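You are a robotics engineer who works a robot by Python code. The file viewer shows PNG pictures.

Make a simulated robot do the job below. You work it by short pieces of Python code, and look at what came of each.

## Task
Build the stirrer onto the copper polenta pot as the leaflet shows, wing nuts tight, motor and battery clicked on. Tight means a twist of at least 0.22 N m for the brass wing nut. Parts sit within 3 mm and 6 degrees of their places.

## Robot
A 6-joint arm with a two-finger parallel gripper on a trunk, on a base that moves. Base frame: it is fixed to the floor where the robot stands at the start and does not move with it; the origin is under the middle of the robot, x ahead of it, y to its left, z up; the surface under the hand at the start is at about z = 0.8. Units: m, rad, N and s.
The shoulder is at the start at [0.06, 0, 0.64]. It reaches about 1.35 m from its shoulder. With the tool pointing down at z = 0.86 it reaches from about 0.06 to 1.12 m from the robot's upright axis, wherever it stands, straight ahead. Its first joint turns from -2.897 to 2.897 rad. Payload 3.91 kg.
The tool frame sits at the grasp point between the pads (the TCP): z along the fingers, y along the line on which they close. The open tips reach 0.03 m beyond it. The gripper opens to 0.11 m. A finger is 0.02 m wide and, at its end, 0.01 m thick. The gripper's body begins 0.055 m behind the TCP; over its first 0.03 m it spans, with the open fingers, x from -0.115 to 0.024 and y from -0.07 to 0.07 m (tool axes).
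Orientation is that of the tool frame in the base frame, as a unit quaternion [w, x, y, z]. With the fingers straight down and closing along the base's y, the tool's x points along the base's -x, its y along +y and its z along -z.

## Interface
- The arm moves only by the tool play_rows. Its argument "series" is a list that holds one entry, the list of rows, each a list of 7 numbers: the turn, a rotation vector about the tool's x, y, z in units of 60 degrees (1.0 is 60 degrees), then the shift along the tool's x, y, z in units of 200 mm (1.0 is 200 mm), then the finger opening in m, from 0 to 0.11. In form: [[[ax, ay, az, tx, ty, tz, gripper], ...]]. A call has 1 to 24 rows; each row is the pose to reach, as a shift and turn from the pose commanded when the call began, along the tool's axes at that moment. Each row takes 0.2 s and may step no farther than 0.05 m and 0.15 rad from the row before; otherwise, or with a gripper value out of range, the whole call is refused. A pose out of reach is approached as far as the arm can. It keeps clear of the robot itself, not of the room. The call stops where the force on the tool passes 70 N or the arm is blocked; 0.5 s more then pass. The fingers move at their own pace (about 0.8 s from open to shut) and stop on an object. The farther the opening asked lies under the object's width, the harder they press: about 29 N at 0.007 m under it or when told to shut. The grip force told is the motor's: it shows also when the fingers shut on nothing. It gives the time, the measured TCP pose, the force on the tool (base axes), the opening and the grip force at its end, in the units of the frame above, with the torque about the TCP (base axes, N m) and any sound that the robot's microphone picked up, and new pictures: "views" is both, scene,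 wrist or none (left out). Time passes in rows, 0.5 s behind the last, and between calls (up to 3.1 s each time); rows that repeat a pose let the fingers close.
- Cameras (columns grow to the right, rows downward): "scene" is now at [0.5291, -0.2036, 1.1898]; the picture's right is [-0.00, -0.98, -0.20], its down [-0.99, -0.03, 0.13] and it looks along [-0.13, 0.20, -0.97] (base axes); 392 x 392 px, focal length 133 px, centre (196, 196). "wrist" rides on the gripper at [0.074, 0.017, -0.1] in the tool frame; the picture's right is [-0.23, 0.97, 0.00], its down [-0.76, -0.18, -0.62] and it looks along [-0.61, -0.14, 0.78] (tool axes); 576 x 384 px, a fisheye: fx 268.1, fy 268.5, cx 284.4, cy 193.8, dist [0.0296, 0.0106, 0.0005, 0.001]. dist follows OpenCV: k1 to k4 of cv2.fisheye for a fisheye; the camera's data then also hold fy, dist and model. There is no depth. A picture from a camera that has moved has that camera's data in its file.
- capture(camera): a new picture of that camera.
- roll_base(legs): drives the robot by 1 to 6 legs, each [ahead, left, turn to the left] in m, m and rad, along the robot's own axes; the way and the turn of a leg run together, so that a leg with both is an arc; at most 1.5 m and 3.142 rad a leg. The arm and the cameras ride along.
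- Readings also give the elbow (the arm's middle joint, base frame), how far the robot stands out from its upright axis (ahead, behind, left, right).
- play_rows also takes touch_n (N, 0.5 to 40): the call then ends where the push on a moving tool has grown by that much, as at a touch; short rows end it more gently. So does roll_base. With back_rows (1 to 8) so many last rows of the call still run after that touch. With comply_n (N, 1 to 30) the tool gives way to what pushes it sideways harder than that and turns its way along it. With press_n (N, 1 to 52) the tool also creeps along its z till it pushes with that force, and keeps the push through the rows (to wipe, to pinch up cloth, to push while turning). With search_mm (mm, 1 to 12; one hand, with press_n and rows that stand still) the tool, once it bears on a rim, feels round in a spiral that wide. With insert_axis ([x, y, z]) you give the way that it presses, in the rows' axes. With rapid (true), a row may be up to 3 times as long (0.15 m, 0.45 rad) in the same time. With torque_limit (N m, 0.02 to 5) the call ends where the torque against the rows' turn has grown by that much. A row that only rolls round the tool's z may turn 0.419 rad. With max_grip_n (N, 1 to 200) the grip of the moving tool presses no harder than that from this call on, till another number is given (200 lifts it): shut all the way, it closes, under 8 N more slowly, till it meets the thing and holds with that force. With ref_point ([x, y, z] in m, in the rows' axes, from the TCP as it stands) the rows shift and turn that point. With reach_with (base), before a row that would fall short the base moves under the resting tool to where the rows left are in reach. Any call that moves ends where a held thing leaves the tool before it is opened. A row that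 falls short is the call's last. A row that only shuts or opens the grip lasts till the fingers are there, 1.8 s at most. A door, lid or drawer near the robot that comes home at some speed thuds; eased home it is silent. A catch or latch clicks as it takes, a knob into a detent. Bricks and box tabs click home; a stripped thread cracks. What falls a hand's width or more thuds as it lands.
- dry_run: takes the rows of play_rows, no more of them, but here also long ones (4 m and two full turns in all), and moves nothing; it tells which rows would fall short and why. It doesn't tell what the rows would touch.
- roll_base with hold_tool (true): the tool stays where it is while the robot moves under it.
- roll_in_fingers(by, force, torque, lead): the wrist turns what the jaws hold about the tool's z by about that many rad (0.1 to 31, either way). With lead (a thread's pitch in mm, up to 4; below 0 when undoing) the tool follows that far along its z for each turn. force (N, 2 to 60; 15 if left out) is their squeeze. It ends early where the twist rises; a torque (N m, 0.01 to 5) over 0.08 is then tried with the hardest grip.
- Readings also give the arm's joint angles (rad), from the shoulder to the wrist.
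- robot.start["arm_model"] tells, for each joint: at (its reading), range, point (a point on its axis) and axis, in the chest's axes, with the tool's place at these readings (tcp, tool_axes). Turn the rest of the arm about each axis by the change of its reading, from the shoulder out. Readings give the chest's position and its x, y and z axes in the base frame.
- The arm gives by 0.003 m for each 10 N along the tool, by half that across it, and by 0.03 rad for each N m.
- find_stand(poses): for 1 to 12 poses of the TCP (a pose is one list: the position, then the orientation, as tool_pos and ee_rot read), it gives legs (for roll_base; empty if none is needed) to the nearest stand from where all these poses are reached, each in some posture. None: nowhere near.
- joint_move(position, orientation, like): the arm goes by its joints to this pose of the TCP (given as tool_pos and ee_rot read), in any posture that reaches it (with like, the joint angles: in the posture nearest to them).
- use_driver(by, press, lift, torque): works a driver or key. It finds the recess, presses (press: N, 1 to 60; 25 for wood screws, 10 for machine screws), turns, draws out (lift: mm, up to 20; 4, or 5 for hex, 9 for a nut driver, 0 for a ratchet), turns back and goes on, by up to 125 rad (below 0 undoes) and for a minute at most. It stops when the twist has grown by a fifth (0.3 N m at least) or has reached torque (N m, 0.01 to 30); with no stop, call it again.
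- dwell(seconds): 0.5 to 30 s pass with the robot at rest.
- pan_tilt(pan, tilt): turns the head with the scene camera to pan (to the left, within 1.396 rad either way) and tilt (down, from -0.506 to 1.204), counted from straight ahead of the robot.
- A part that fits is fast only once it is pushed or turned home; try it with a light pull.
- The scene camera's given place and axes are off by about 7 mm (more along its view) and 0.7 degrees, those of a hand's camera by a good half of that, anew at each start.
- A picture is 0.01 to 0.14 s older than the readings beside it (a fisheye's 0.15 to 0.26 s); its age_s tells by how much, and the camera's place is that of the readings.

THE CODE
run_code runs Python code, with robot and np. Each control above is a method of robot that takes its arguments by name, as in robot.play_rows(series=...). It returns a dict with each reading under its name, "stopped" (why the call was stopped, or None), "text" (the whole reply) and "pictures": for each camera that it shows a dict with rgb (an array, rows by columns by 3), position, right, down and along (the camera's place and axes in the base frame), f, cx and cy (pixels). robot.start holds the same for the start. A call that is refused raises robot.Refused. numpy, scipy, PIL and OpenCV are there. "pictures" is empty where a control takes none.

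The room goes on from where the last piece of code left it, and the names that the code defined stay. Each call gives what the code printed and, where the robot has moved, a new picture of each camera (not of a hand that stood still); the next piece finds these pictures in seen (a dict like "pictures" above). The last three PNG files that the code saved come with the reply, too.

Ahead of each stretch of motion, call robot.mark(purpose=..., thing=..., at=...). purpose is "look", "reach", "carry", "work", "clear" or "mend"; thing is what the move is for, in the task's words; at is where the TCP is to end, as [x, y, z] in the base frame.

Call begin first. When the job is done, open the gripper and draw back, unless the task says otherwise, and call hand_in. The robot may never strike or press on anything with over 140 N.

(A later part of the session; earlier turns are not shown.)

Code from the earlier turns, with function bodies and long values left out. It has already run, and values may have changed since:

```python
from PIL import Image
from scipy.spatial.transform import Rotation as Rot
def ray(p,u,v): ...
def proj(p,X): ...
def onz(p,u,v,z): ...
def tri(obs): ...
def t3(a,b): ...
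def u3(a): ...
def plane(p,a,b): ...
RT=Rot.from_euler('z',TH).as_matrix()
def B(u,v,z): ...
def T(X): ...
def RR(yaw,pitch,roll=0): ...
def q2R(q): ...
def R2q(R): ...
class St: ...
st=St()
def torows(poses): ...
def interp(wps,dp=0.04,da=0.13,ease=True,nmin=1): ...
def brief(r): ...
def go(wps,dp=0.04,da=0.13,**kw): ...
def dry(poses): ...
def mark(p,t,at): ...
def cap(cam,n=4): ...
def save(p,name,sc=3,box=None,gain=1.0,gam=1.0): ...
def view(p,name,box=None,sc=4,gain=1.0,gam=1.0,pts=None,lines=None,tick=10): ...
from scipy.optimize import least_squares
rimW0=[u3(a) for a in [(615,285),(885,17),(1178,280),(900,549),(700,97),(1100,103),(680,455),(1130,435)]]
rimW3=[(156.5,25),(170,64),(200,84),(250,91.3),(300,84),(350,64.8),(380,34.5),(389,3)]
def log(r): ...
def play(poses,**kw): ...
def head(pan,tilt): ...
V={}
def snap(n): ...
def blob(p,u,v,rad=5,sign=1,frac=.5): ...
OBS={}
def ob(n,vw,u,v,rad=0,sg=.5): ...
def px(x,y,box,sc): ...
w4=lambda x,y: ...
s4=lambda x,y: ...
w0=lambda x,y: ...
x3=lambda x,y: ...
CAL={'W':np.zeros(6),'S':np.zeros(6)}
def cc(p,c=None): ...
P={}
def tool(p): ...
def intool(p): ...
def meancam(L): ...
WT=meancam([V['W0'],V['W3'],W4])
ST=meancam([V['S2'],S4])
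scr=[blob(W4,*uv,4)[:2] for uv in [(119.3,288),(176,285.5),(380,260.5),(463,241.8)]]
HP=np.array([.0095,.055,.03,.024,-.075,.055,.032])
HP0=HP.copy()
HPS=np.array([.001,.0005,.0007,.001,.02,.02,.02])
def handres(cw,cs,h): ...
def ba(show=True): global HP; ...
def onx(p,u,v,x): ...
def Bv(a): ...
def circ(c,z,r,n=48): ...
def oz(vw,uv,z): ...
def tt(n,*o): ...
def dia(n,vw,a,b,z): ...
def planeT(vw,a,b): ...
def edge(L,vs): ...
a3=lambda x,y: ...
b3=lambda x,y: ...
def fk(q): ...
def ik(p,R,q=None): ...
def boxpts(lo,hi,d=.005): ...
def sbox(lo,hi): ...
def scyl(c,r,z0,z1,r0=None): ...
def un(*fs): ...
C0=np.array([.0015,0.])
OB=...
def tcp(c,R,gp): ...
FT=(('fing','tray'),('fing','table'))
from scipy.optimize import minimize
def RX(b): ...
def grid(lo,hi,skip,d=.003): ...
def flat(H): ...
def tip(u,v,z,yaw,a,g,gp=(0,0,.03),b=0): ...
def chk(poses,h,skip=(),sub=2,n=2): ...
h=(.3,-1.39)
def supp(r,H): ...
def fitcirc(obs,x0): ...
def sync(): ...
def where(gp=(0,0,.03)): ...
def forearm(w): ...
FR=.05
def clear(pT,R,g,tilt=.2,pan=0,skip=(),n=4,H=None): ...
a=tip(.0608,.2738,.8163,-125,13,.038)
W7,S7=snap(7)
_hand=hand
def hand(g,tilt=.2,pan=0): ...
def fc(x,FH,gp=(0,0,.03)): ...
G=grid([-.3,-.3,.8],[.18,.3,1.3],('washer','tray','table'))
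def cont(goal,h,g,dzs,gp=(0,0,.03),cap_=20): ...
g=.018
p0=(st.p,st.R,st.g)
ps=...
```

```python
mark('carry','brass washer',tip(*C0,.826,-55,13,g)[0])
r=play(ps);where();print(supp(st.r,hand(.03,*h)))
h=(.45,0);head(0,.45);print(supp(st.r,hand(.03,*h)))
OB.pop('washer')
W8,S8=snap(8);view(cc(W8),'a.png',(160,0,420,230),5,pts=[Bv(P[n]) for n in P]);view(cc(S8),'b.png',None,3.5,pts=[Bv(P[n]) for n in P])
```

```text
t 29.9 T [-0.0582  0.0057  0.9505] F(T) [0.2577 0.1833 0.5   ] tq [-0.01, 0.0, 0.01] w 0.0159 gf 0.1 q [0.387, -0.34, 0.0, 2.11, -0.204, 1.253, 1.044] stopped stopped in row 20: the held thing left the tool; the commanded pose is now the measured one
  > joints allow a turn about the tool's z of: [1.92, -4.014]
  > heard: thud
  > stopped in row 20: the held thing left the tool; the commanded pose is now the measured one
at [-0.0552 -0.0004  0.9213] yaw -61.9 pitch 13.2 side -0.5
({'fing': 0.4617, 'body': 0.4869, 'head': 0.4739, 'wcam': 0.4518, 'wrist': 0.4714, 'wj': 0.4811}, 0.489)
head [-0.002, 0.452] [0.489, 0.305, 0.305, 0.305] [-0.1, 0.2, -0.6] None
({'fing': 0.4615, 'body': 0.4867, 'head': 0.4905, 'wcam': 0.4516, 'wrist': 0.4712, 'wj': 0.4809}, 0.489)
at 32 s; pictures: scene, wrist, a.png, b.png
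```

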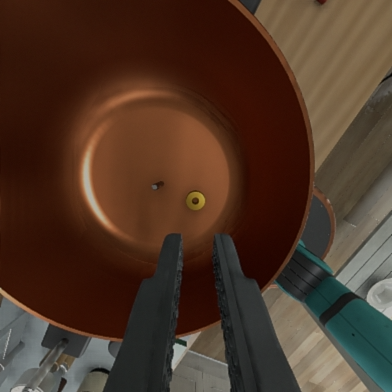

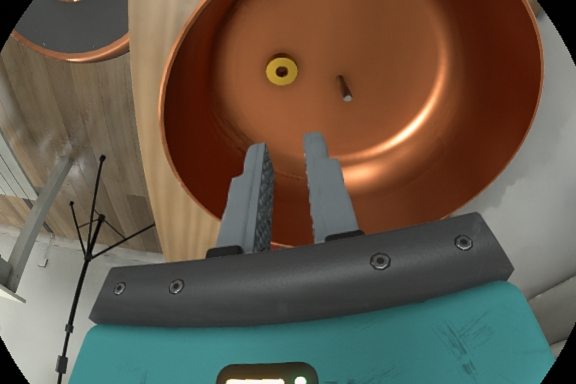

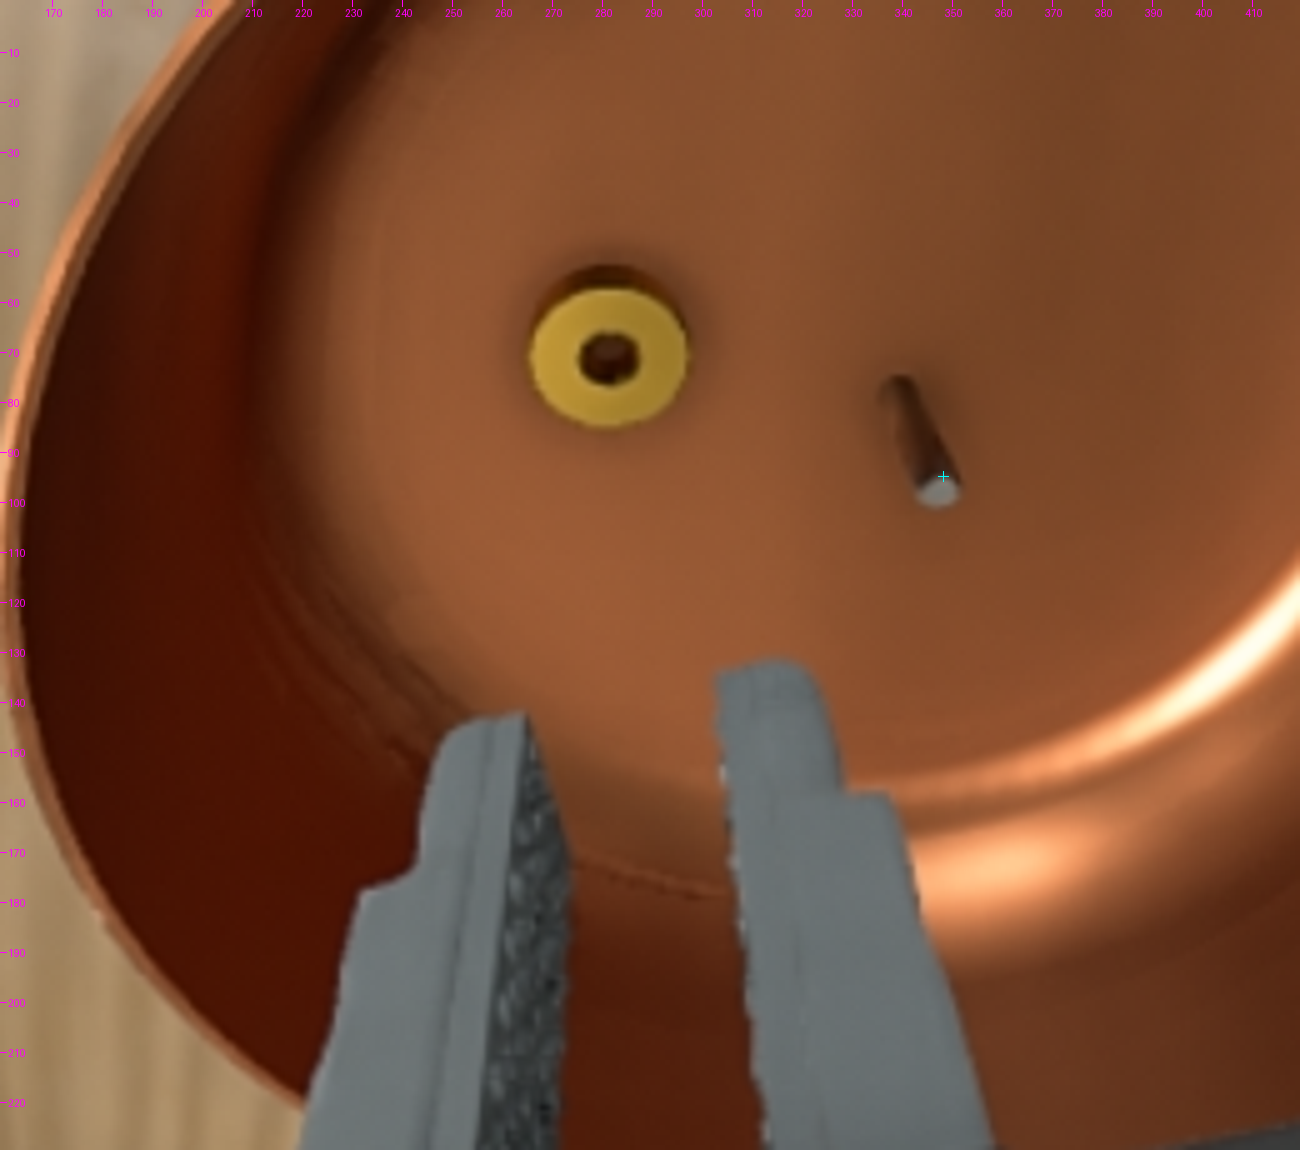

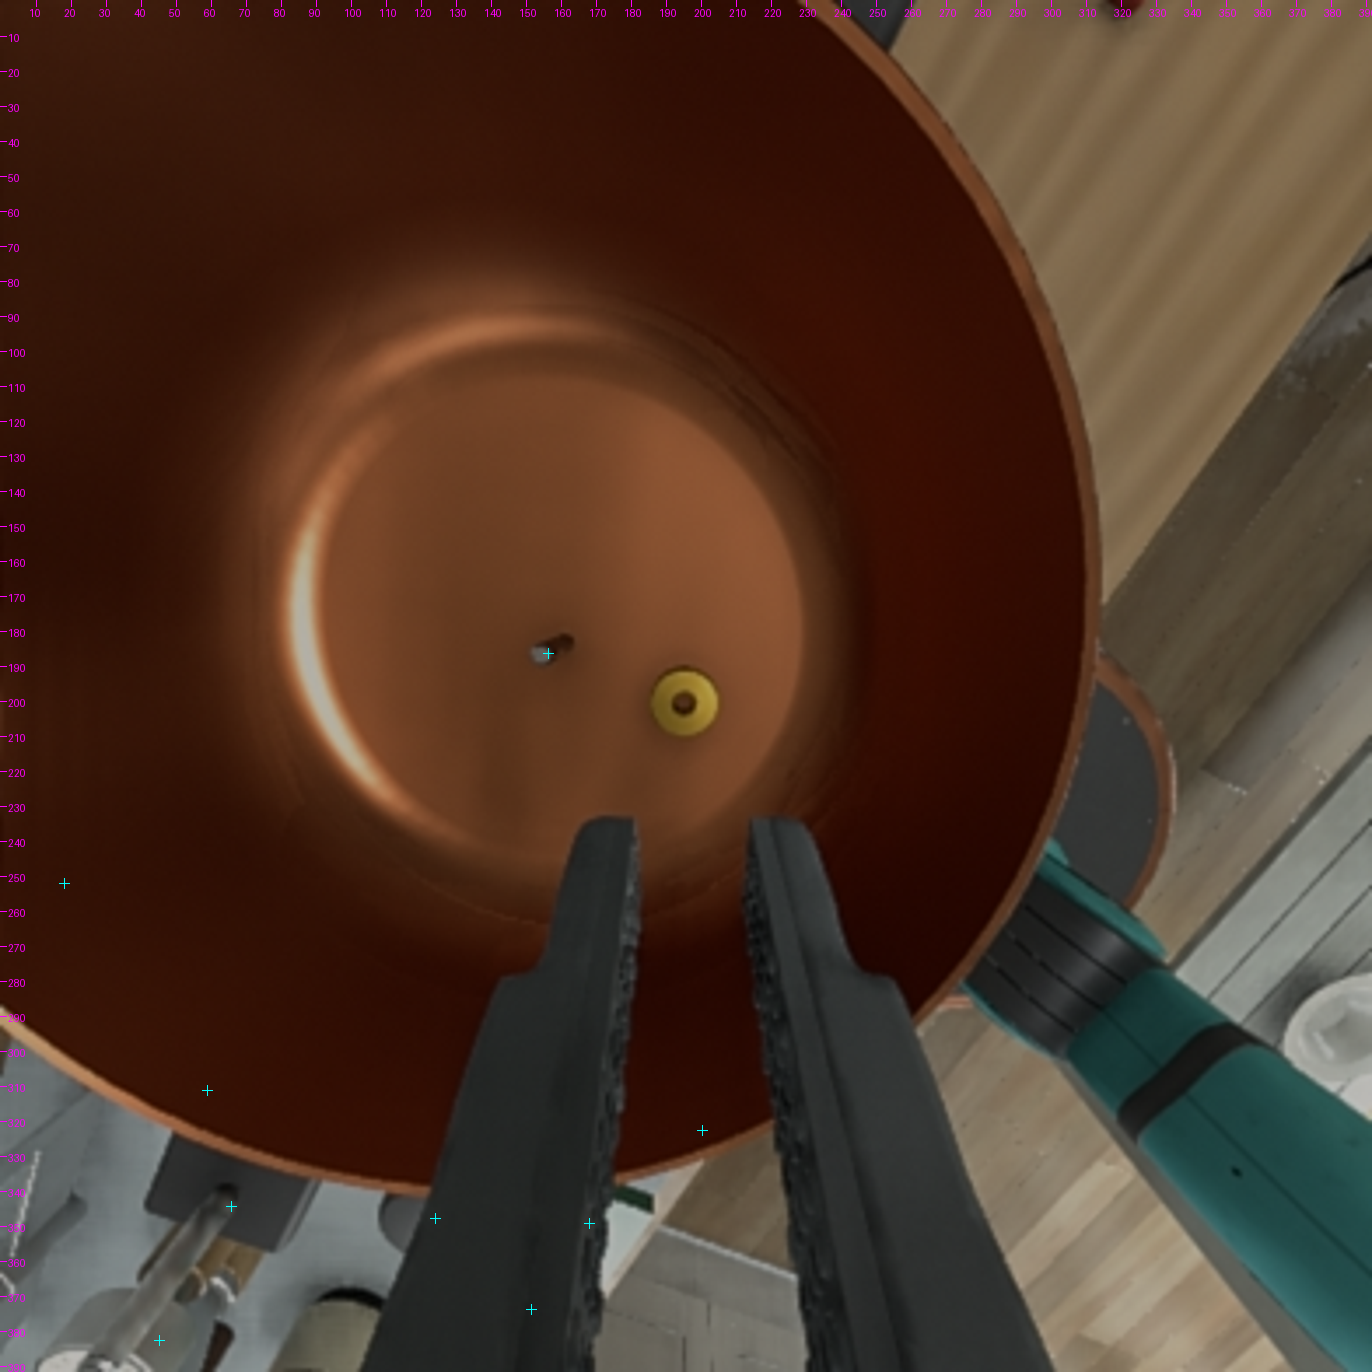

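```python
w8=lambda x,y:px(x,y,(160,0),5);s8=lambda x,y:px(x,y,(0,0),3.5)
ob('washer2','W8',*w8(609,357.5));ob('washer2','S8',*s8(684.5,703));OBS['pin']={k:v for k,v in OBS['pin'].items() if k!='W0'};ob('pin','W8',*w8(937,492.5));ob('pin','S8',*s8(540,655))
ob('pinbase','W8',*w8(896,388),0,.8);ob('pinbase','S8',*s8(565,641),0,.8)
ob('studLbase','S8',*s8(223,1197),0,1.5)
ba(['washer2','pin','pinbase','studLbase','studLtop','studRtop'])
x=fitcirc([('W8',[w8(*a) for a in[(529,358),(689,358),(609,287),(608,428)]]),('S8',[s8(*a) for a in[(651,703),(718,703),(684,670),(684,737)]])],[*P['washer2'],.014])
x=fitcirc([('W8',[w8(*a) for a in[(0,600),(195,0),(260,1215)]]+[(543,70),(470,195)]),('S8',[s8(*a) for a in[(1101,570),(1000,215),(1000,960),(400,1197),(0,1025)]]),('W0',rimW0),('W3',rimW3)],[0,0,.91,.13])
dia('pin','W8',w8(915,493),w8(961,490),P['pin'][2]);dia('hole','W8',w8(579,358),w8(640,358),P['washer2'][2])
for a in(3,6,8,10):
    o=[]
    for yaw in range(-140,30,5):
        p,R,_=tip(*P['washer2'][:2],.8135,yaw,a,.04);o.append((clear(T(p),R,.04,*h,skip=FT+(('fing','pot'),),n=3),yaw))
    print(a,sorted(o,reverse=True)[:2]);o=[]
    for yaw in range(-140,30,5):
        p,R,_=tip(*C0,.843,yaw,a,.04);o.append((clear(T(p),R,.04,*h,skip=FT+(('fing','pot'),),n=3),yaw))
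    print('  P',sorted(o,reverse=True)[0],[x for x in o if x[1] in(-45,-30)])
```

```text
W [-0.0021 -0.0018  0.0013 -0.0143  0.0039  0.002 ] [0.0002 0.0004 0.0004 0.0013 0.0006 0.0005]
S [-0.0038  0.0005 -0.0061  0.0054  0.0079 -0.0052] [0.0002 0.0003 0.0004 0.0011 0.0006 0.0007]
hand [ 0.0094  0.0562  0.0299  0.0239 -0.0646  0.0465  0.0255] [-0.2  0.  -0.3  0.2 -1.1  0.2 -0.8 -0.1 -0.6 -0.2  0.  -0.1  0.1  0.2
 -0.2  0.  -0.2  0.7  0.2  0.3  0.1 -0.3 -0.3 -0.5 -0.1  2.4 -0.1 -0.1
  0.5 -0.4 -0.3]
studLtop [0.0012 0.1535 0.9498] [0.5 0.6 0.6] maxres 0.9
studLbase [0.0018 0.1528 0.9091] [0.8 0.7 0.8] maxres 2.9
studRtop [ 0.0007 -0.153   0.9501] [0.5 0.7 0.9] maxres 0.7
pin [ 0.0026 -0.0005  0.8397] [0.9 0.5 1.1] maxres 1.8
washer2 [-0.053  -0.0031  0.8143] [0.5 0.5 1.3] maxres 1.4
pinbase [ 0.0027 -0.0007  0.802 ] [1.  1.  2.2] maxres 1.8
[-0.0524 -0.0026  0.8156  0.0138] [ 1.  -1.4 -0.3  0.   1.1 -1.2  0.6  0.3]
[-0.0029 -0.0011  0.9161  0.1272] [ -3.7   1.   24.9   0.7 -11.3  -6.9  -5.3  -4.1  -4.6  -1.7   0.1  -0.9
   0.5   4.7  -1.4  -2.4   1.8   4.4  -0.6  -1.5  -0.3  -1.2  -2.4   4.1
   2.8   3.3]
pin dia 0.007874598069209615
hole dia 0.010436003944404929
3 [([(16.6, 'wcam', 'pot'), (18.2, 'body', 'pot'), (45.4, 'wrist', 'pot')], 5), ([(16.4, 'wcam', 'pot'), (17.5, 'body', 'pot'), (45.4, 'wrist', 'pot')], 0)]
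  P ([(-4.0, 'wj', 'shelf'), (4.0, 'fore', 'shelf'), (6.5, 'wrist', 'shelf')], 5) [([(-7.6, 'wj', 'shelf'), (0.4, 'fore', 'shelf'), (3.3, 'wrist', 'shelf')], -45), ([(-5.6, 'wj', 'shelf'), (2.4, 'fore', 'shelf'), (5.1, 'wrist', 'shelf')], -30)]
6 [([(13.0, 'body', 'pot'), (15.5, 'wcam', 'pot'), (39.4, 'wrist', 'pot')], 5), ([(12.3, 'body', 'pot'), (15.2, 'wcam', 'pot'), (39.4, 'wrist', 'pot')], 0)]
  P ([(8.2, 'wj', 'shelf'), (13.7, 'head', 'shelf'), (16.2, 'fore', 'shelf')], 0) [([(1.0, 'wj', 'shelf'), (9.0, 'fore', 'shelf'), (11.1, 'wrist', 'shelf')], -45), ([(4.9, 'wj', 'shelf'), (12.9, 'fore', 'shelf'), (13.6, 'head', 'shelf')], -30)]
8 [([(9.5, 'body', 'pot'), (14.1, 'wcam', 'pot'), (35.5, 'wrist', 'pot')], 5), ([(8.9, 'body', 'pot'), (14.1, 'wcam', 'pot'), (35.6, 'wrist', 'pot')], 0)]
  P ([(14.7, 'head', 'shelf'), (16.3, 'wj', 'shelf'), (17.0, 'body', 'shelf')], 0) [([(6.7, 'wj', 'shelf'), (12.4, 'head', 'shelf'), (14.7, 'fore', 'shelf')], -45), ([(11.9, 'wj', 'shelf'), (12.4, 'head', 'shelf'), (17.0, 'body', 'shelf')], -30)]
10 [([(6.2, 'body', 'pot'), (11.6, 'wcam', 'pot'), (31.8, 'wrist', 'pot')], 5), ([(5.5, 'body', 'pot'), (11.6, 'wcam', 'pot'), (31.8, 'wrist', 'pot')], 0)]
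  P ([(15.1, 'body', 'shelf'), (15.4, 'head', 'shelf'), (24.3, 'wj', 'shelf')], 0) [([(11.3, 'head', 'shelf'), (12.4, 'wj', 'shelf'), (15.1, 'body', 'shelf')], -45), ([(11.3, 'head', 'shelf'), (15.1, 'body', 'shelf'), (18.9, 'wj', 'shelf')], -30)]
at 32 s; pictures: none, as the robot has not moved
```

```python
HG={'S0':0,'S1':1,'S2':2,'S3':3,'S4':4,'S5':5,'S6':5,'S7':5,'S8':6};HO=np.zeros((7,2));CURG=6
for k,v in HG.items(): V[k]['hg']=v
ST['hg']=4
def cc(p,c=None,ho=None):
    if isinstance(p,str): p=V[p]
    fish=p.get('model')=='fisheye'
    if c is None: c=CAL['W' if fish else 'S']
    M=np.stack([p['right'],p['down'],p['along']],1);U_,_,Vt=np.linalg.svd(M);M=U_@Vt;q=dict(p);pos=p['position']
    if not fish:
        o=(HO if ho is None else ho)[p.get('hg',CURG)];e=np.array([0,-.0247,.098]);M2=M@Rot.from_rotvec([o[0],o[1],0]).as_matrix();pos=pos-M@e+M2@e;M=M2
    q['position']=pos+M@c[:3];M=M@Rot.from_rotvec(c[3:]).as_matrix();q['right'],q['down'],q['along']=M.T
    return q
def snap(n):
    for c,k in(('wrist','W'),('scene','S')):
        p=cap(c);p['hg']=CURG;p['r']={k_:v for k_,v in st.r.items() if k_ not in('pictures','text')};V[k+str(n)]=p
    return V['W'+str(n)],V['S'+str(n)]
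FO=[(intool(S8),-1,1,.0159,s8(635,819)),(intool(S8),-1,-1,.0159,s8(751,818))]
def handres(cw,cs,h,ho):
    w=cc(WT,cw);s_=cc(ST,cs,ho);xa,ya,za,xs,zs,y1,y2=h
    o=[(proj(w,[xa,-ya,za])-[189.5,159.8])/.5,(proj(w,[-xa,-ya,za])-[202,184.5])/.5,(proj(w,[xa,ya,za])-[385.7,119.3])/.5,(proj(w,[-xa,ya,za])-[386.3,149])/.5,
       (proj(s_,[-xa,ya,za])-[105.8,309.2])/.5,(proj(s_,[xa,ya,za])-[109.3,333.8])/.5,(proj(s_,[-xa,-ya,za])-[293.7,308.8])/.5,(proj(s_,[xa,-ya,za])-[289.3,333.3])/.5]
    o+=[(proj(w,[xs,y,zs])-uv)/.7 for y,uv in zip((-y1,-y2,y2,y1),scr)]
    o+=[(proj(cc(p,cs,ho),[sx*xa,sy*.0108,za])-uv)/.5 for p,sx,sy,wd,uv in FO]
    return np.r_[np.concatenate(o),(h-HP0)/HPS]
def ba(show=True):
    global HP,HO
    names=[n for n in OBS if len(OBS[n])>1];m=7+HO.size
    x0=np.r_[CAL['W'],CAL['S'],np.concatenate([tri([(cc(vw),o[0],o[1]) for vw,o in OBS[n].items()])[0] for n in names]),HO.ravel(),HP]
    vs={vw for n in names for vw in OBS[n]}
    D={vw:(np.array([i for i,n in enumerate(names) if vw in OBS[n]]),np.array([OBS[n][vw] for n in names if vw in OBS[n]])) for vw in vs}
    def f(x):
        X=x[12:-m].reshape(-1,3);ho=x[-m:-7].reshape(-1,2)
        o=[((proj(cc(vw,x[:6] if vw[0]=='W' else x[6:12],ho),X[ii])-a[:,:2])/a[:,2:]).ravel() for vw,(ii,a) in D.items()]
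        return np.r_[np.concatenate(o),x[:3]/.003,x[3:6]/.007,x[6:9]/.005,x[9:12]/.012,ho.ravel()/.01,handres(x[:6],x[6:12],x[-7:],ho)]
    o=least_squares(f,x0,loss='soft_l1',f_scale=1.5,x_scale=.001);x=o.x;sd=np.sqrt(np.diag(np.linalg.inv(o.jac.T@o.jac)))
    CAL['W']=x[:6];CAL['S']=x[6:12];HP=x[-7:];HO=x[-m:-7].reshape(-1,2);print('W',x[:6],'S',x[6:12],'ho',HO.ravel());print('hand',HP,np.round(abs(handres(x[:6],x[6:12],HP,HO)).max(),1))
    for i,n in enumerate(names):
        X=x[12+3*i:15+3*i];P[n]=T(X)
        if show is True or (show and n in show): print(n,P[n],np.round(sd[12+3*i:15+3*i]*1e3,1),'maxres %.1f'%max(np.linalg.norm(proj(cc(vw),X)-o_[:2]) for vw,o_ in OBS[n].items()))
w=cc(WT);print(onx(w,*w8(525,712),.0094),onx(w,*w8(717,673),.0094),onx(w,*w8(574,860),-.0094))
ba()
s_=cc(intool(S8));print([onx(s_,*f[4],-.0094) for f in FO])
```

```text
[ 0.0094 -0.0103  0.0302] [0.0094 0.0109 0.03  ] [-0.0094 -0.0096  0.028 ]
W [-0.0021 -0.0018  0.0014 -0.0139  0.0038  0.0023] S [-0.0035  0.0008 -0.006   0.0037  0.009  -0.004 ] ho [ 0.0011 -0.0009  0.0014 -0.0007  0.0005 -0.0017 -0.0022  0.0014  0.0025
 -0.0017  0.     -0.     -0.0006  0.0094]
hand [ 0.0094  0.0562  0.03    0.024  -0.0646  0.0464  0.0254] 2.4
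bR [-0.1331  0.2488  0.833 ] [0.3 0.3 0.6] maxres 0.4
bT [-0.133   0.318   0.8331] [0.3 0.3 0.6] maxres 0.7
bC [-0.133   0.4016  0.8336] [0.3 0.3 0.7] maxres 0.3
bF [-0.1326  0.4861  0.8327] [0.4 0.6 0.8] maxres 0.4
bL [-0.1324  0.5559  0.8323] [0.5 0.8 0.8] maxres 0.3
washer [0.0609 0.2735 0.8209] [0.4 0.3 0.7] maxres 0.3
sp1 [0.0085 0.4651 0.8302] [0.3 0.3 0.7] maxres 0.5
sp2 [0.0834 0.5808 0.8316] [1.9 2.3 3.6] maxres 0.4
coup [0.0303 0.4258 0.8326] [0.3 0.3 0.8] maxres 0.3
wn1 [0.0107 0.5144 0.8241] [0.6 0.4 1.1] maxres 0.2
wn2 [-0.0534  0.5685  0.8238] [0.5 0.6 1.1] maxres 0.3
thermo [0.0162 0.2619 0.9026] [0.3 0.4 0.6] maxres 0.9
motortop [-0.0582  0.4131  0.889 ] [0.3 0.3 0.6] maxres 0.6
trayFR [-0.1726  0.2029  0.8087] [0.6 0.6 0.9] maxres 1.0
trayFL [-0.1724  0.6025  0.8094] [0.9 2.1 2. ] maxres 0.6
trayBR [0.1542 0.2028 0.8119] [0.4 0.6 0.7] maxres 1.1
padtop [0.1056 0.4009 0.9553] [0.6 0.4 0.8] maxres 0.3
studLtop [0.0011 0.1534 0.9497] [0.5 0.6 0.7] maxres 0.9
studLbase [0.0013 0.1528 0.9085] [0.7 0.7 0.8] maxres 2.4
studRtop [ 0.0002 -0.1528  0.9504] [0.6 0.8 1. ] maxres 0.9
pin [ 0.0015 -0.0006  0.8398] [0.5 0.5 1.1] maxres 0.7
red1 [ 0.0319 -0.2895  0.8117] [0.8 1.8 2.1] maxres 1.0
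red2 [-0.0635 -0.2876  0.8152] [1.1 2.4 3.5] maxres 0.3
washer2 [-0.0537 -0.003   0.8151] [0.4 0.6 1.4] maxres 0.4
pinbase [ 0.0017 -0.0006  0.8027] [0.8 1.  2.3] maxres 0.0
[array([-0.0094,  0.0107,  0.0299]), array([-0.0094, -0.0104,  0.0301])]
at 32 s; pictures: none, as the robot has not moved
```

```python
OB['pot']=un(scyl(C0,.131,.85,.913,.123),scyl(C0,.128,.8,.85,.108),scyl(C0,.11,.79,.805));OB['pin']=scyl(P['pin'],.004,.8,.841)
sync();wu,wv=P['washer2'][:2]
ps=interp([tip(wu-.004,wv,.875,-35,8,.04),tip(wu-.002,wv,.85,-15,6.5,.04),tip(wu,wv,.826,-8,6,.04)],dp=.025)
c=chk(ps,h);mark('mend','brass washer',tip(wu,wv,.807,-8,6,.04)[0])
if c>6:
    play(ps);where();sync()
    ps=interp([tip(wu,wv,.804,-8,6,.04)],dp=.0025);chk(ps,h,skip=(('fing','pot'),))
    play(ps,touch_n=2.5);where()
    W9,S9=snap(9);L=[circ(P['washer2'],z,.0137) for z in(.8055,.8151)];view(cc(W9),'a.png',(220,100,360,210),6,lines=L);view(cc(S9),'b.png',(130,170,270,300),6,lines=L)
```

```text
9 rows; clearance [(-3.3, 'head', 'shelf', 3), (12.9, 'body', 'pot', 7), (13.6, 'head', 'leaflet', 3), (20.0, 'fing', 'pot', 8)]
at 32 s; pictures: none, as the robot has not moved
```

```python
ps=interp([tip(wu-.004,wv,.872,-35,14,.04),tip(wu-.003,wv,.85,-20,11,.04),tip(wu,wv,.826,-8,6,.04)],dp=.025)
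c=chk(ps,h)
if c>6:
    play(ps);where();sync()
    ps=interp([tip(wu,wv,.804,-8,6,.04)],dp=.0025);chk(ps,h,skip=(('fing','pot'),))
    play(ps,touch_n=2.5);where()
    W9,S9=snap(9);L=[circ(P['washer2'],z,.0137) for z in(.8055,.8151)];view(cc(W9),'a.png',(220,100,360,210),6,lines=L);view(cc(S9),'b.png',(130,170,270,300),6,lines=L)
```

```text
9 rows; clearance [(5.5, 'head', 'shelf', 4), (9.5, 'body', 'pot', 7), (20.0, 'fing', 'pot', 8), (23.4, 'head', 'leaflet', 4)]
at 32 s; pictures: none, as the robot has not moved
```

```python
play(ps);where();sync()
ps=interp([tip(wu,wv,.804,-8,6,.04)],dp=.0025);chk(ps,h,skip=(('fing','pot'),))
play(ps,touch_n=2.5);where()
W9,S9=snap(9);L=[circ(P['washer2'],z,.0137) for z in(.8055,.8151)];view(cc(W9),'a.png',(220,100,360,210),6,lines=L);view(cc(S9),'b.png',(130,170,270,300),6,lines=L)
```

```text
t 34.2 T [-0.056  -0.0049  0.855 ] F(T) [-0.2126  0.3533  0.6   ] tq [-0.01, 0.01, 0.01] w 0.0408 gf 0.0 q [0.508, -0.291, 0.0, 2.243, 0.012, 1.082, -0.073] stopped None
  > joints allow a turn about the tool's z of: [2.967, -2.793]
at [-0.0529 -0.0052  0.8252] yaw -8.1 pitch 6.1 side 0.2
10 rows; clearance [(7.1, 'wcam', 'pot', 9), (8.7, 'body', 'pot', 9)]
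t 36.9 T [-0.0576 -0.0008  0.8367] F(T) [ 0.8077 -0.5896  0.5   ] tq [0.0, -0.02, 0.01] w 0.0408 gf 0.0 q [0.499, -0.283, 0.0, 2.274, 0.01, 1.044, -0.066] stopped stopped in row 10: the force on the tool changed by as much as was asked; the commanded pose now lies on the row's line, as far along as the tool got
  > joints allow a turn about the tool's z of: [2.967, -2.793]
  > stopped in row 10: the force on the tool changed by as much as was asked; the commanded pose now lies on the row's line, as far along as the tool got
at [-0.0545 -0.0011  0.8069] yaw -8.1 pitch 6.0 side 0.2
at 37 s; pictures: scene, wrist, a.png, b.png
```

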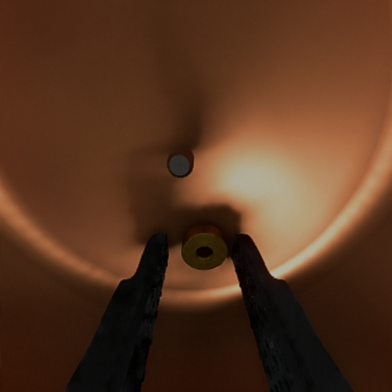

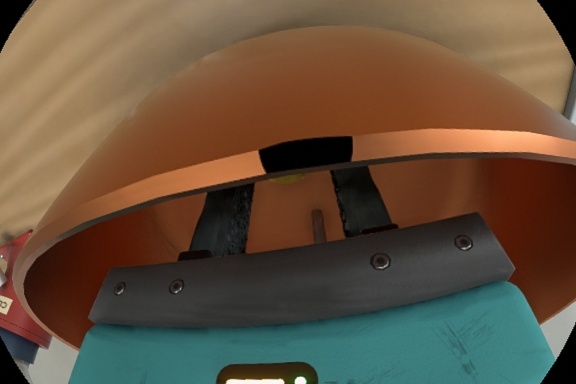

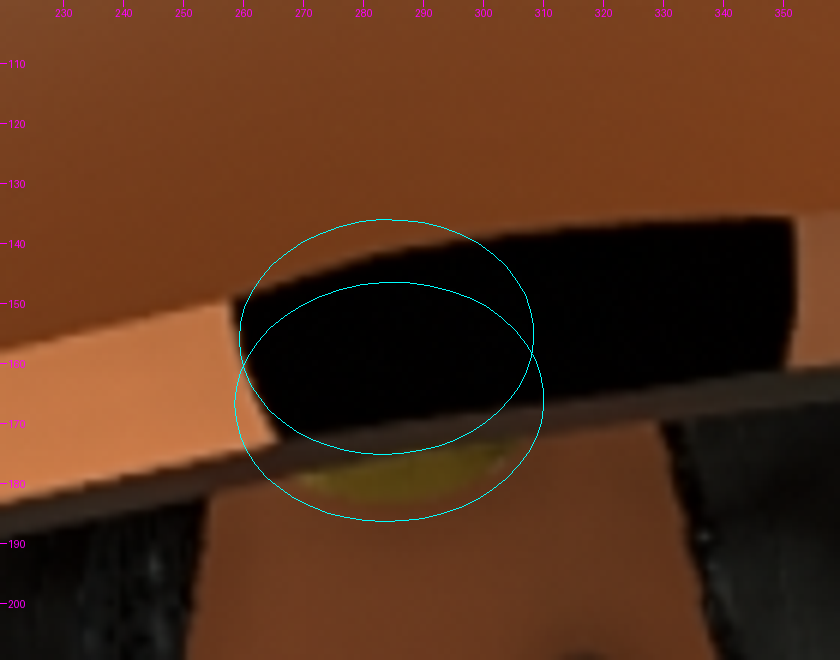

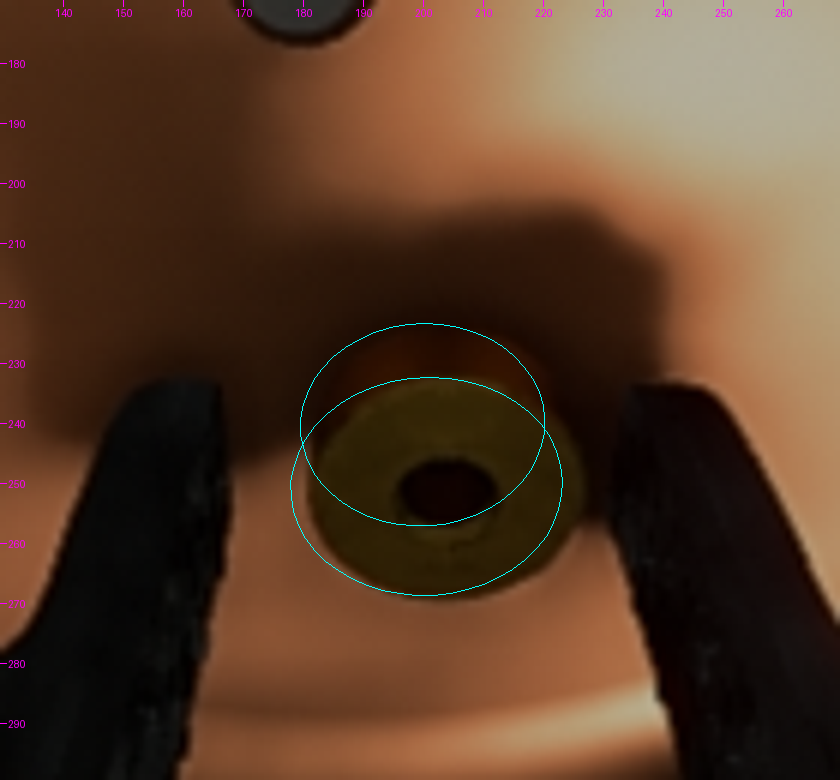

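```python
def grip(g,**kw): return play([(st.p,st.R,g)],**kw)
sync();grip(0.0,max_grip_n=12)
g=0.0
ps=interp([tip(wu,-.001,.835,-8,6,g),tip(-.035,-.001,.845,-8,6,g),tip(.0015,-.0004,.845,-8,6,g)],dp=.015)
_c=chk([(p,R,.027) for p,R,_ in ps],h)
mark('carry','brass washer',tip(*C0,.82,-8,6,g)[0])
play(ps);where()
W10,S10=snap(10);c=where();L=[circ(c,c[2]+dz,.0137) for dz in(-.0015,.008)]+[circ(P['pin'],z,.0038) for z in(.8055,.84)]
view(cc(W10),'a.png',(220,90,360,200),7,lines=L,gam=.7);view(cc(S10),'b.png',(140,180,260,290),7,lines=L,gam=.5)
```

```text
t 39.1 T [-0.0579 -0.0009  0.8369] F(T) [-0.8369  0.6853  1.    ] tq [-0.04, 0.03, 0.01] w 0.0275 gf 11.0 q [0.497, -0.283, 0.0, 2.274, 0.009, 1.047, -0.063] stopped None
  > mean force: [-0.03, -0.02, 0.28]
  > joints allow a turn about the tool's z of: [2.967, -2.793]
7 rows; clearance [(4.7, 'fing', 'pot', 0), (8.1, 'wj', 'shelf', 6), (9.3, 'body', 'pot', 0), (9.6, 'fing', 'pin', 5), (11.9, 'head', 'shelf', 5)]
t 40.9 T [-0.0013  0.0003  0.8737] F(T) [-0.5366  0.0451 -0.3   ] tq [0.01, -0.01, 0.02] w 0.0275 gf 10.6 q [0.471, -0.204, 0.0, 2.136, 0.005, 1.105, -0.035] stopped None
  > joints allow a turn about the tool's z of: [2.967, -2.967]
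at [ 0.0018 -0.      0.8439] yaw -8.1 pitch 5.8 side 0.1
at [ 0.0018 -0.      0.8439] yaw -8.1 pitch 5.8 side 0.1
at 41 s; pictures: scene, wrist, a.png, b.png
```

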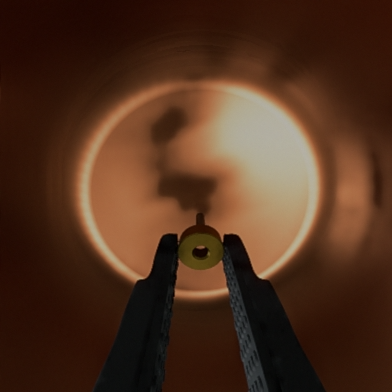

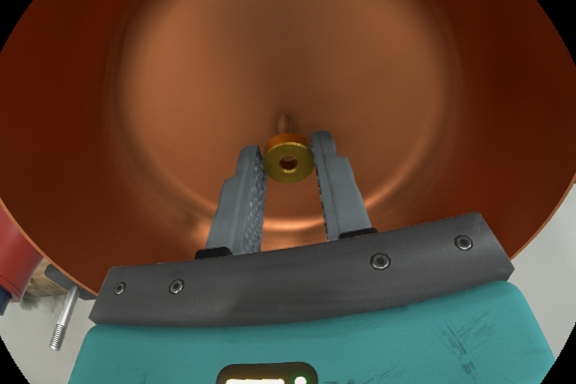

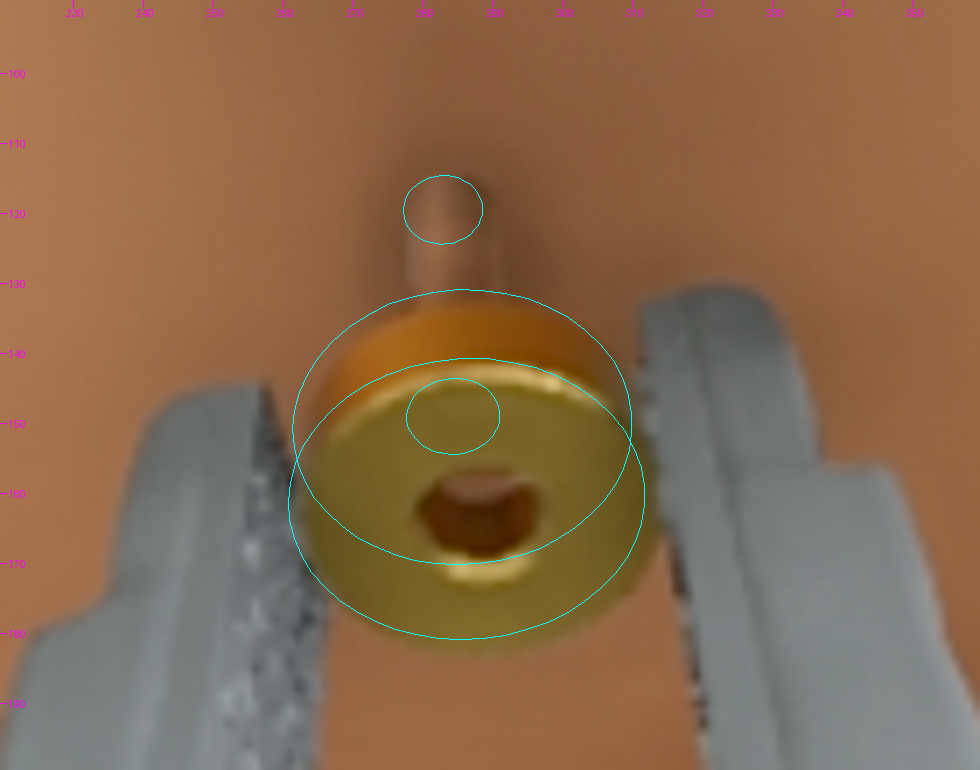

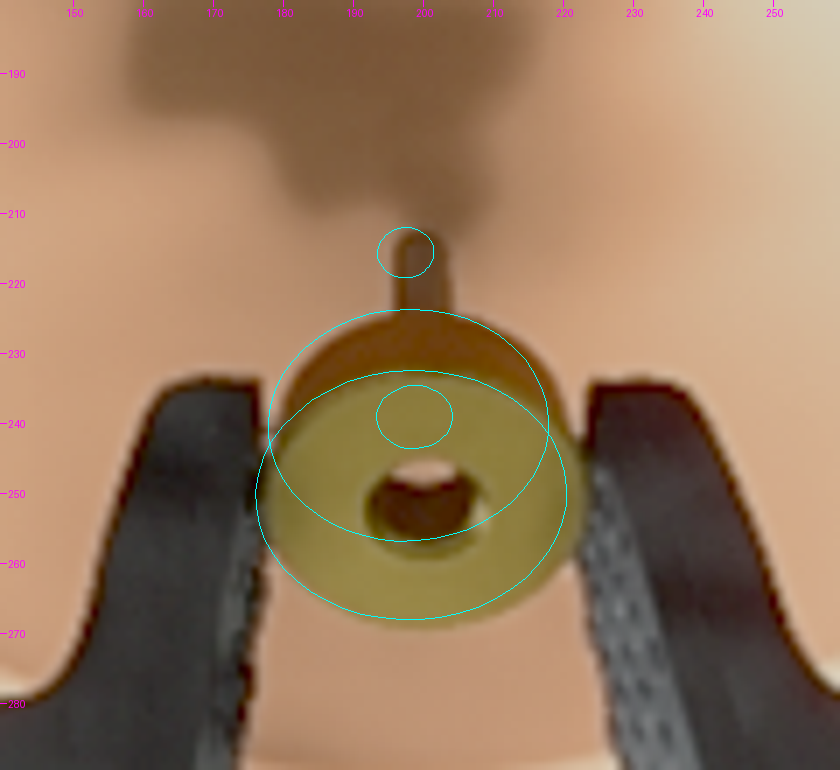

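```python
sync()
ps=interp([tip(.0014,-.0007,.842,-8.1,5.9,g),tip(.0014,-.0007,.8082,-8.1,5.9,g)],dp=.004)
chk([(p,R,.04) for p,R,_ in ps],h,skip=(('fing','pot'),))
play(ps,touch_n=2.5);where()
```

```text
10 rows; clearance [(7.3, 'wj', 'shelf', 0), (13.9, 'head', 'shelf', 0), (14.1, 'wcam', 'pot', 9), (15.5, 'fore', 'shelf', 1), (15.9, 'fing', 'pin', 7)]
t 42.2 T [-0.0016  0.0009  0.869 ] F(T) [ 0.2047 -0.6694 -0.8   ] tq [0.01, 0.01, 0.0] w 0.0275 gf 11.2 q [0.468, -0.208, 0.0, 2.15, -0.003, 1.087, -0.03] stopped stopped in row 4: the force on the tool changed by as much as was asked; the commanded pose now lies on the row's line, as far along as the tool got
  > joints allow a turn about the tool's z of: [2.967, -2.967]
  > stopped in row 4: the force on the tool changed by as much as was asked; the commanded pose now lies on the row's line, as far along as the tool got
at [0.0016 0.0002 0.8392] yaw -8.0 pitch 6.3 side -0.4
at 42 s; pictures: scene, wrist
```

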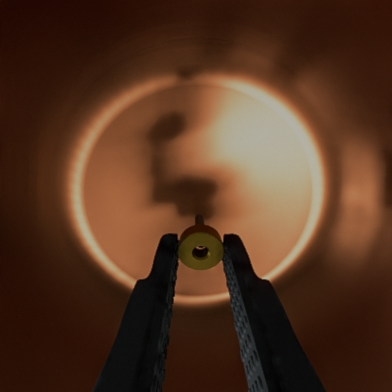

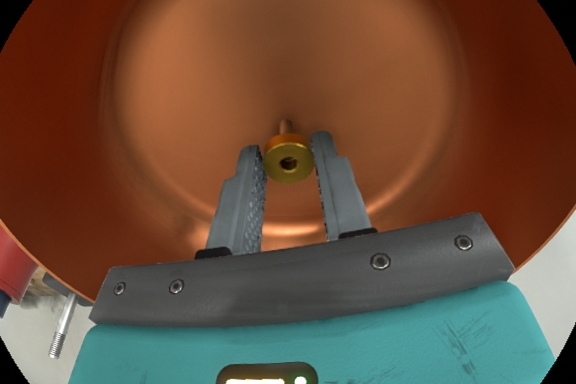

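```python
W11,S11=snap(11);c=where();L=[circ(c,c[2]+dz,.0137) for dz in(-.0005,.009)]+[circ(P['pin'],z,.0038) for z in(.8055,)]
view(cc(W11),'a.png',(245,105,330,190),10,lines=L,gam=.6);view(cc(S11),'b.png',(165,205,235,275),12,lines=L,gam=.45)
```

```text
at [0.0016 0.0002 0.8392] yaw -8.0 pitch 6.3 side -0.4
at 42 s; pictures: a.png, b.png
```

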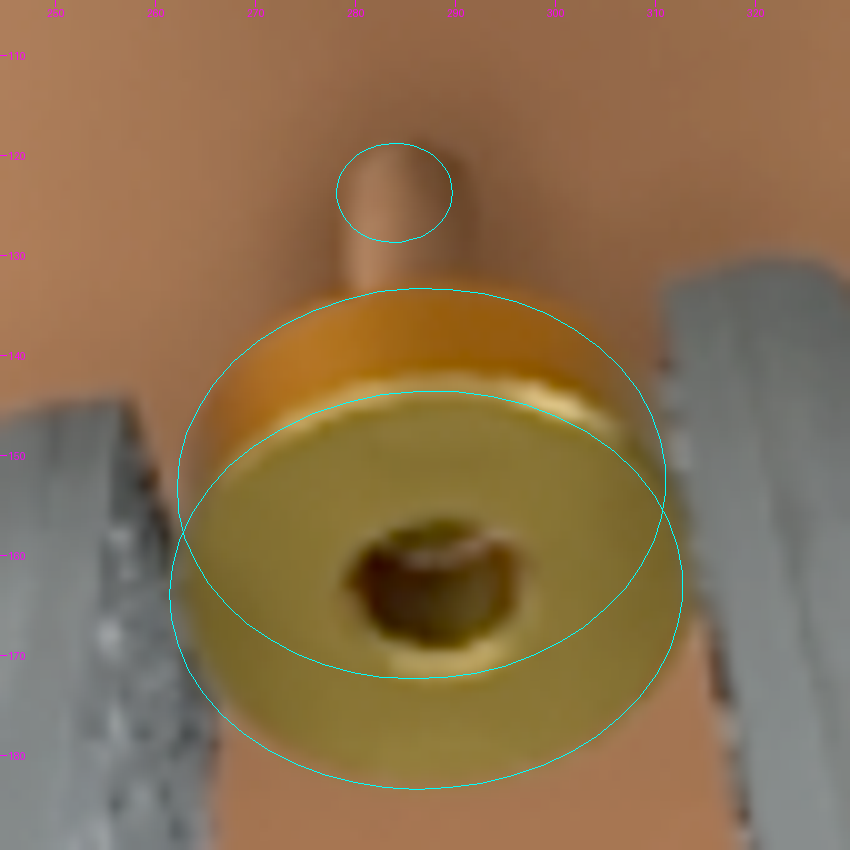

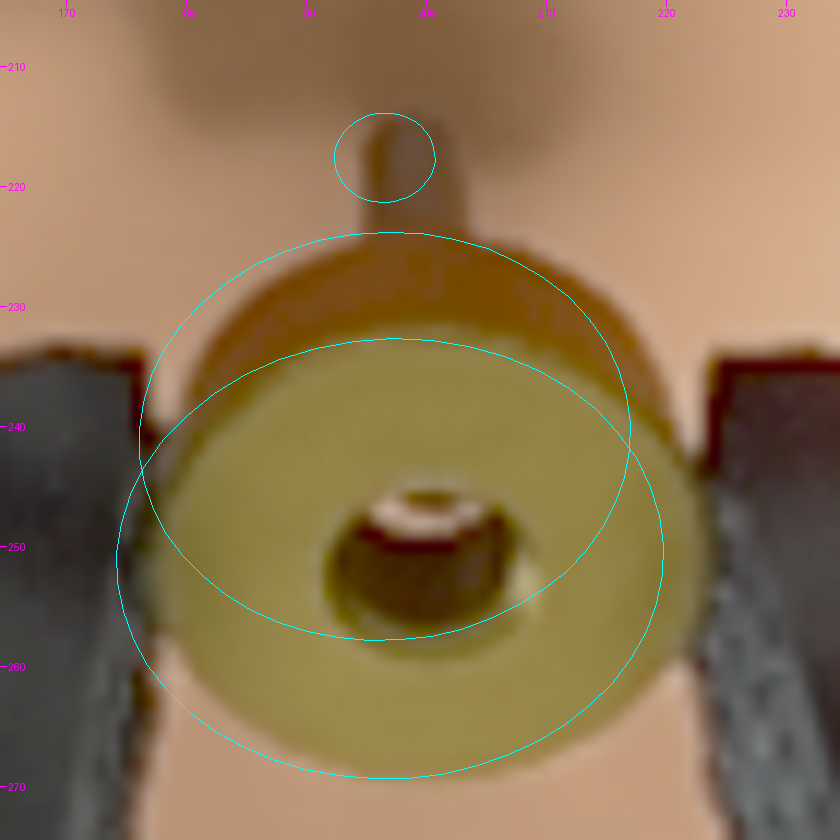

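```python
sync()
ps=interp([(st.p+[0,0,.8082-.8392]+RT@[0,-.0003,0],st.R,g)],dp=.004)
play(ps,touch_n=4);where()
```

```text
t 43.3 T [-0.0023  0.0017  0.8688] F(T) [ 0.332   0.6243 -0.6   ] tq [0.02, 0.03, 0.02] w 0.0275 gf 11.5 q [0.468, -0.206, 0.0, 2.15, -0.003, 1.086, -0.03] stopped stopped in row 3: the force on the tool changed by as much as was asked; the commanded pose now lies on the row's line, as far along as the tool got
  > joints allow a turn about the tool's z of: [2.967, -2.967]
  > stopped in row 3: the force on the tool changed by as much as was asked; the commanded pose now lies on the row's line, as far along as the tool got
at [0.0009 0.0011 0.839 ] yaw -8.0 pitch 6.3 side -0.4
at 43 s; pictures: scene, wrist
```

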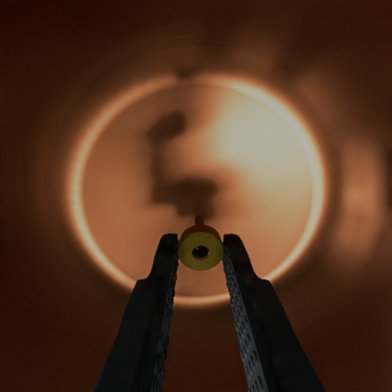

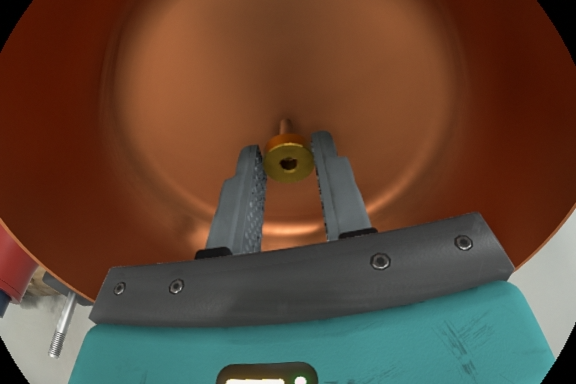

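```python
W12,S12=snap(12)
def side(ims,name):
    c=Image.new('RGB',(sum(i.width for i in ims),max(i.height for i in ims)));x=0
    for i in ims:c.paste(i,(x,0));x+=i.width
    c.save(name)
side([view(p,'a.png',(252,112,322,190),8,gam=.6) for p in(W10,W11,W12)],'a.png')
side([view(p,'b.png',(170,205,230,275),9,gam=.45) for p in(S10,S11,S12)],'b.png')
for p in(W10,W11,W12):print(T(p['position']),T(p['r']['tool_pos']))
for i in range(3):print(T(robot.capture(camera='wrist')['pictures']['wrist']['position']))
```

```text
[-0.0821  0.0299  0.9676] [-0.0013  0.0003  0.8737]
[-0.0836  0.0313  0.9611] [-0.0016  0.0009  0.869 ]
[-0.084   0.0294  0.9599] [-0.0023  0.0017  0.8688]
[-0.084   0.0294  0.9599]
[-0.084   0.0294  0.9599]
[-0.084   0.0294  0.9599]
at 43 s; pictures: a.png, b.png
```

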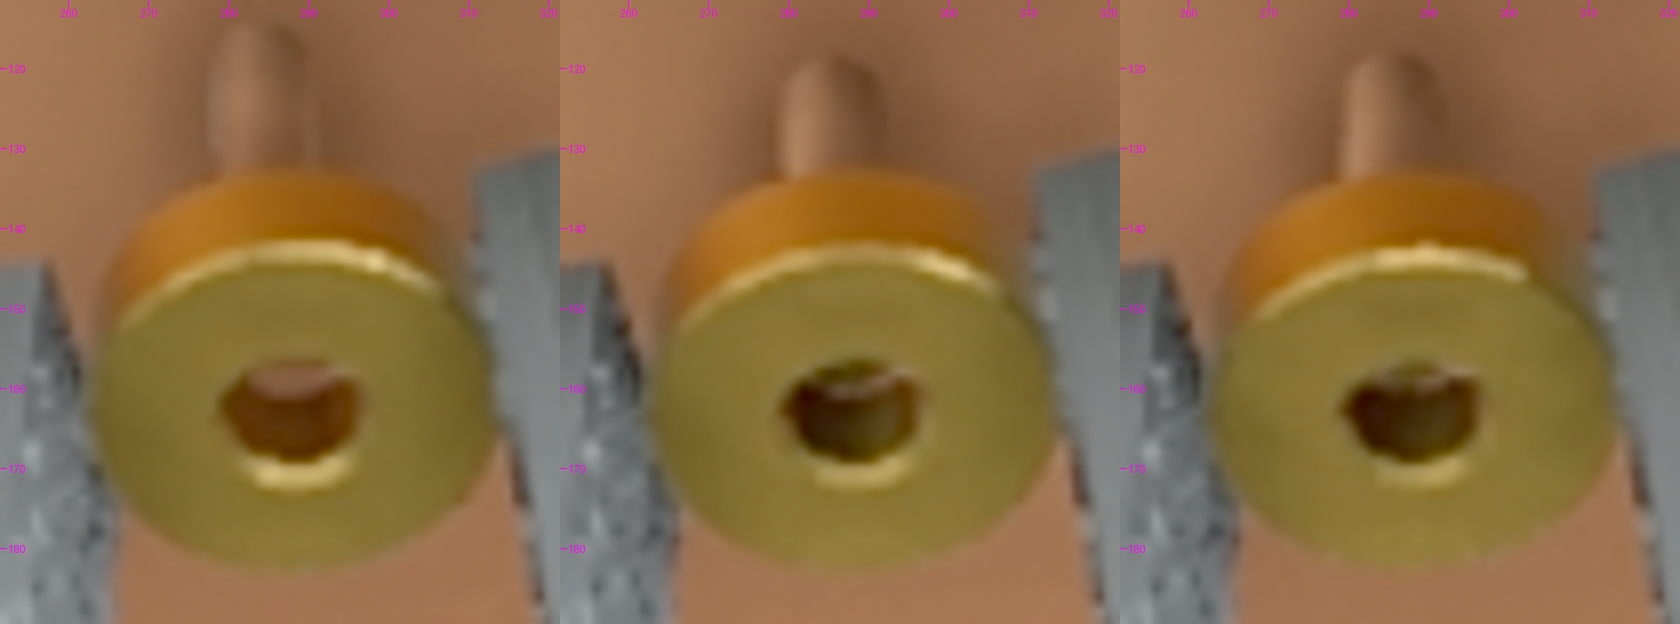

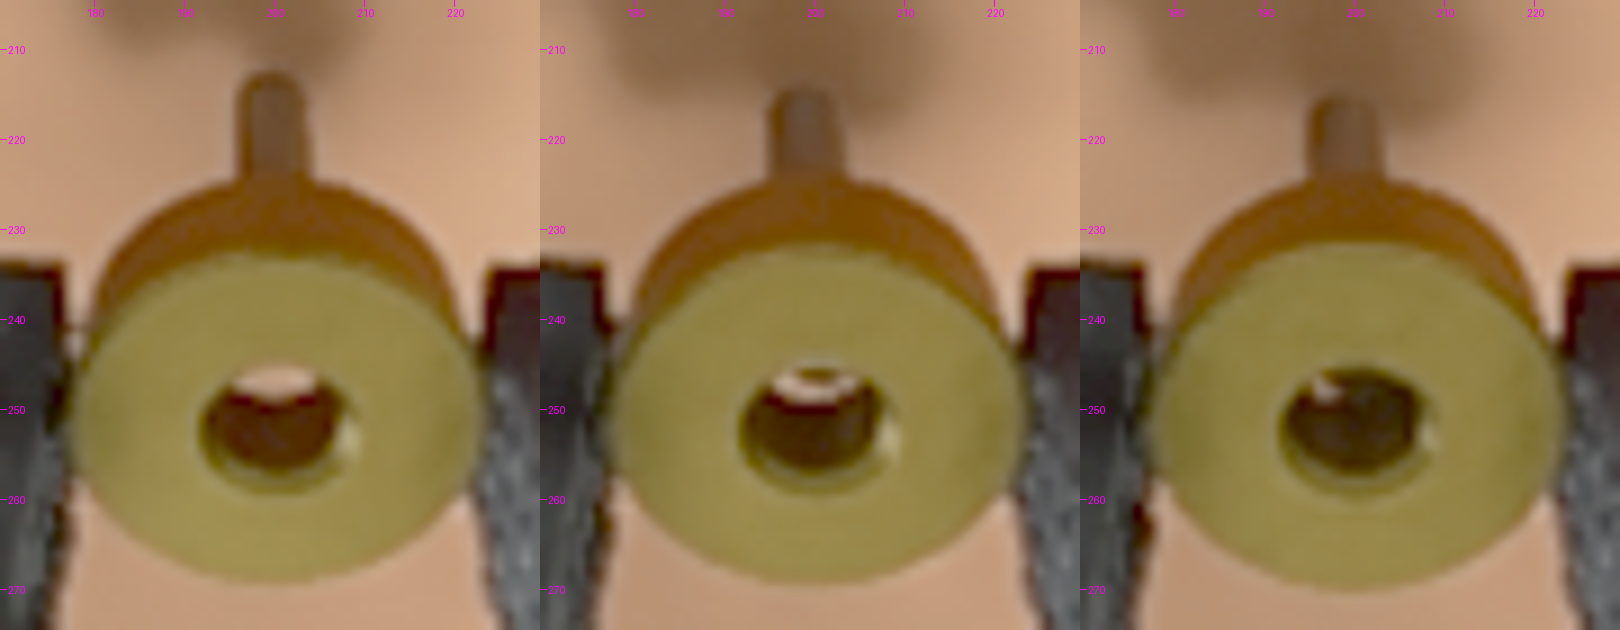

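```python
def rel(du,dv,dz,g=None): return (st.p+RT@np.array([du,dv,dz])*1e-3,st.R,st.g if g is None else g)
ps=[rel(-.7,-.5,.3),rel(-.7,-.5,0),rel(-.7,-.5,-1.5),rel(-.7,-.5,-4)]+[rel(-.7,-.5,-z) for z in(8,12,16,20,24,28,30.5)]
play(ps,touch_n=4);where()
W13,S13=snap(13)
side([view(W13,'a.png',(252,112,322,190),8,gam=.6),view(S13,'a.png',(170,205,230,275),9,gam=.45)],'a.png')
```

```text
t 46.0 T [-0.0033 -0.0012  0.8382] F(T) [-0.2363 -0.5951 -0.3   ] tq [0.02, 0.02, 0.0] w 0.0275 gf 11.4 q [0.471, -0.188, 0.0, 2.194, -0.003, 1.026, -0.031] stopped None
  > joints allow a turn about the tool's z of: [2.967, -2.967]
at [-0.0001 -0.0019  0.8084] yaw -8.0 pitch 6.3 side -0.4
at 46 s; pictures: scene, wrist, a.png
```

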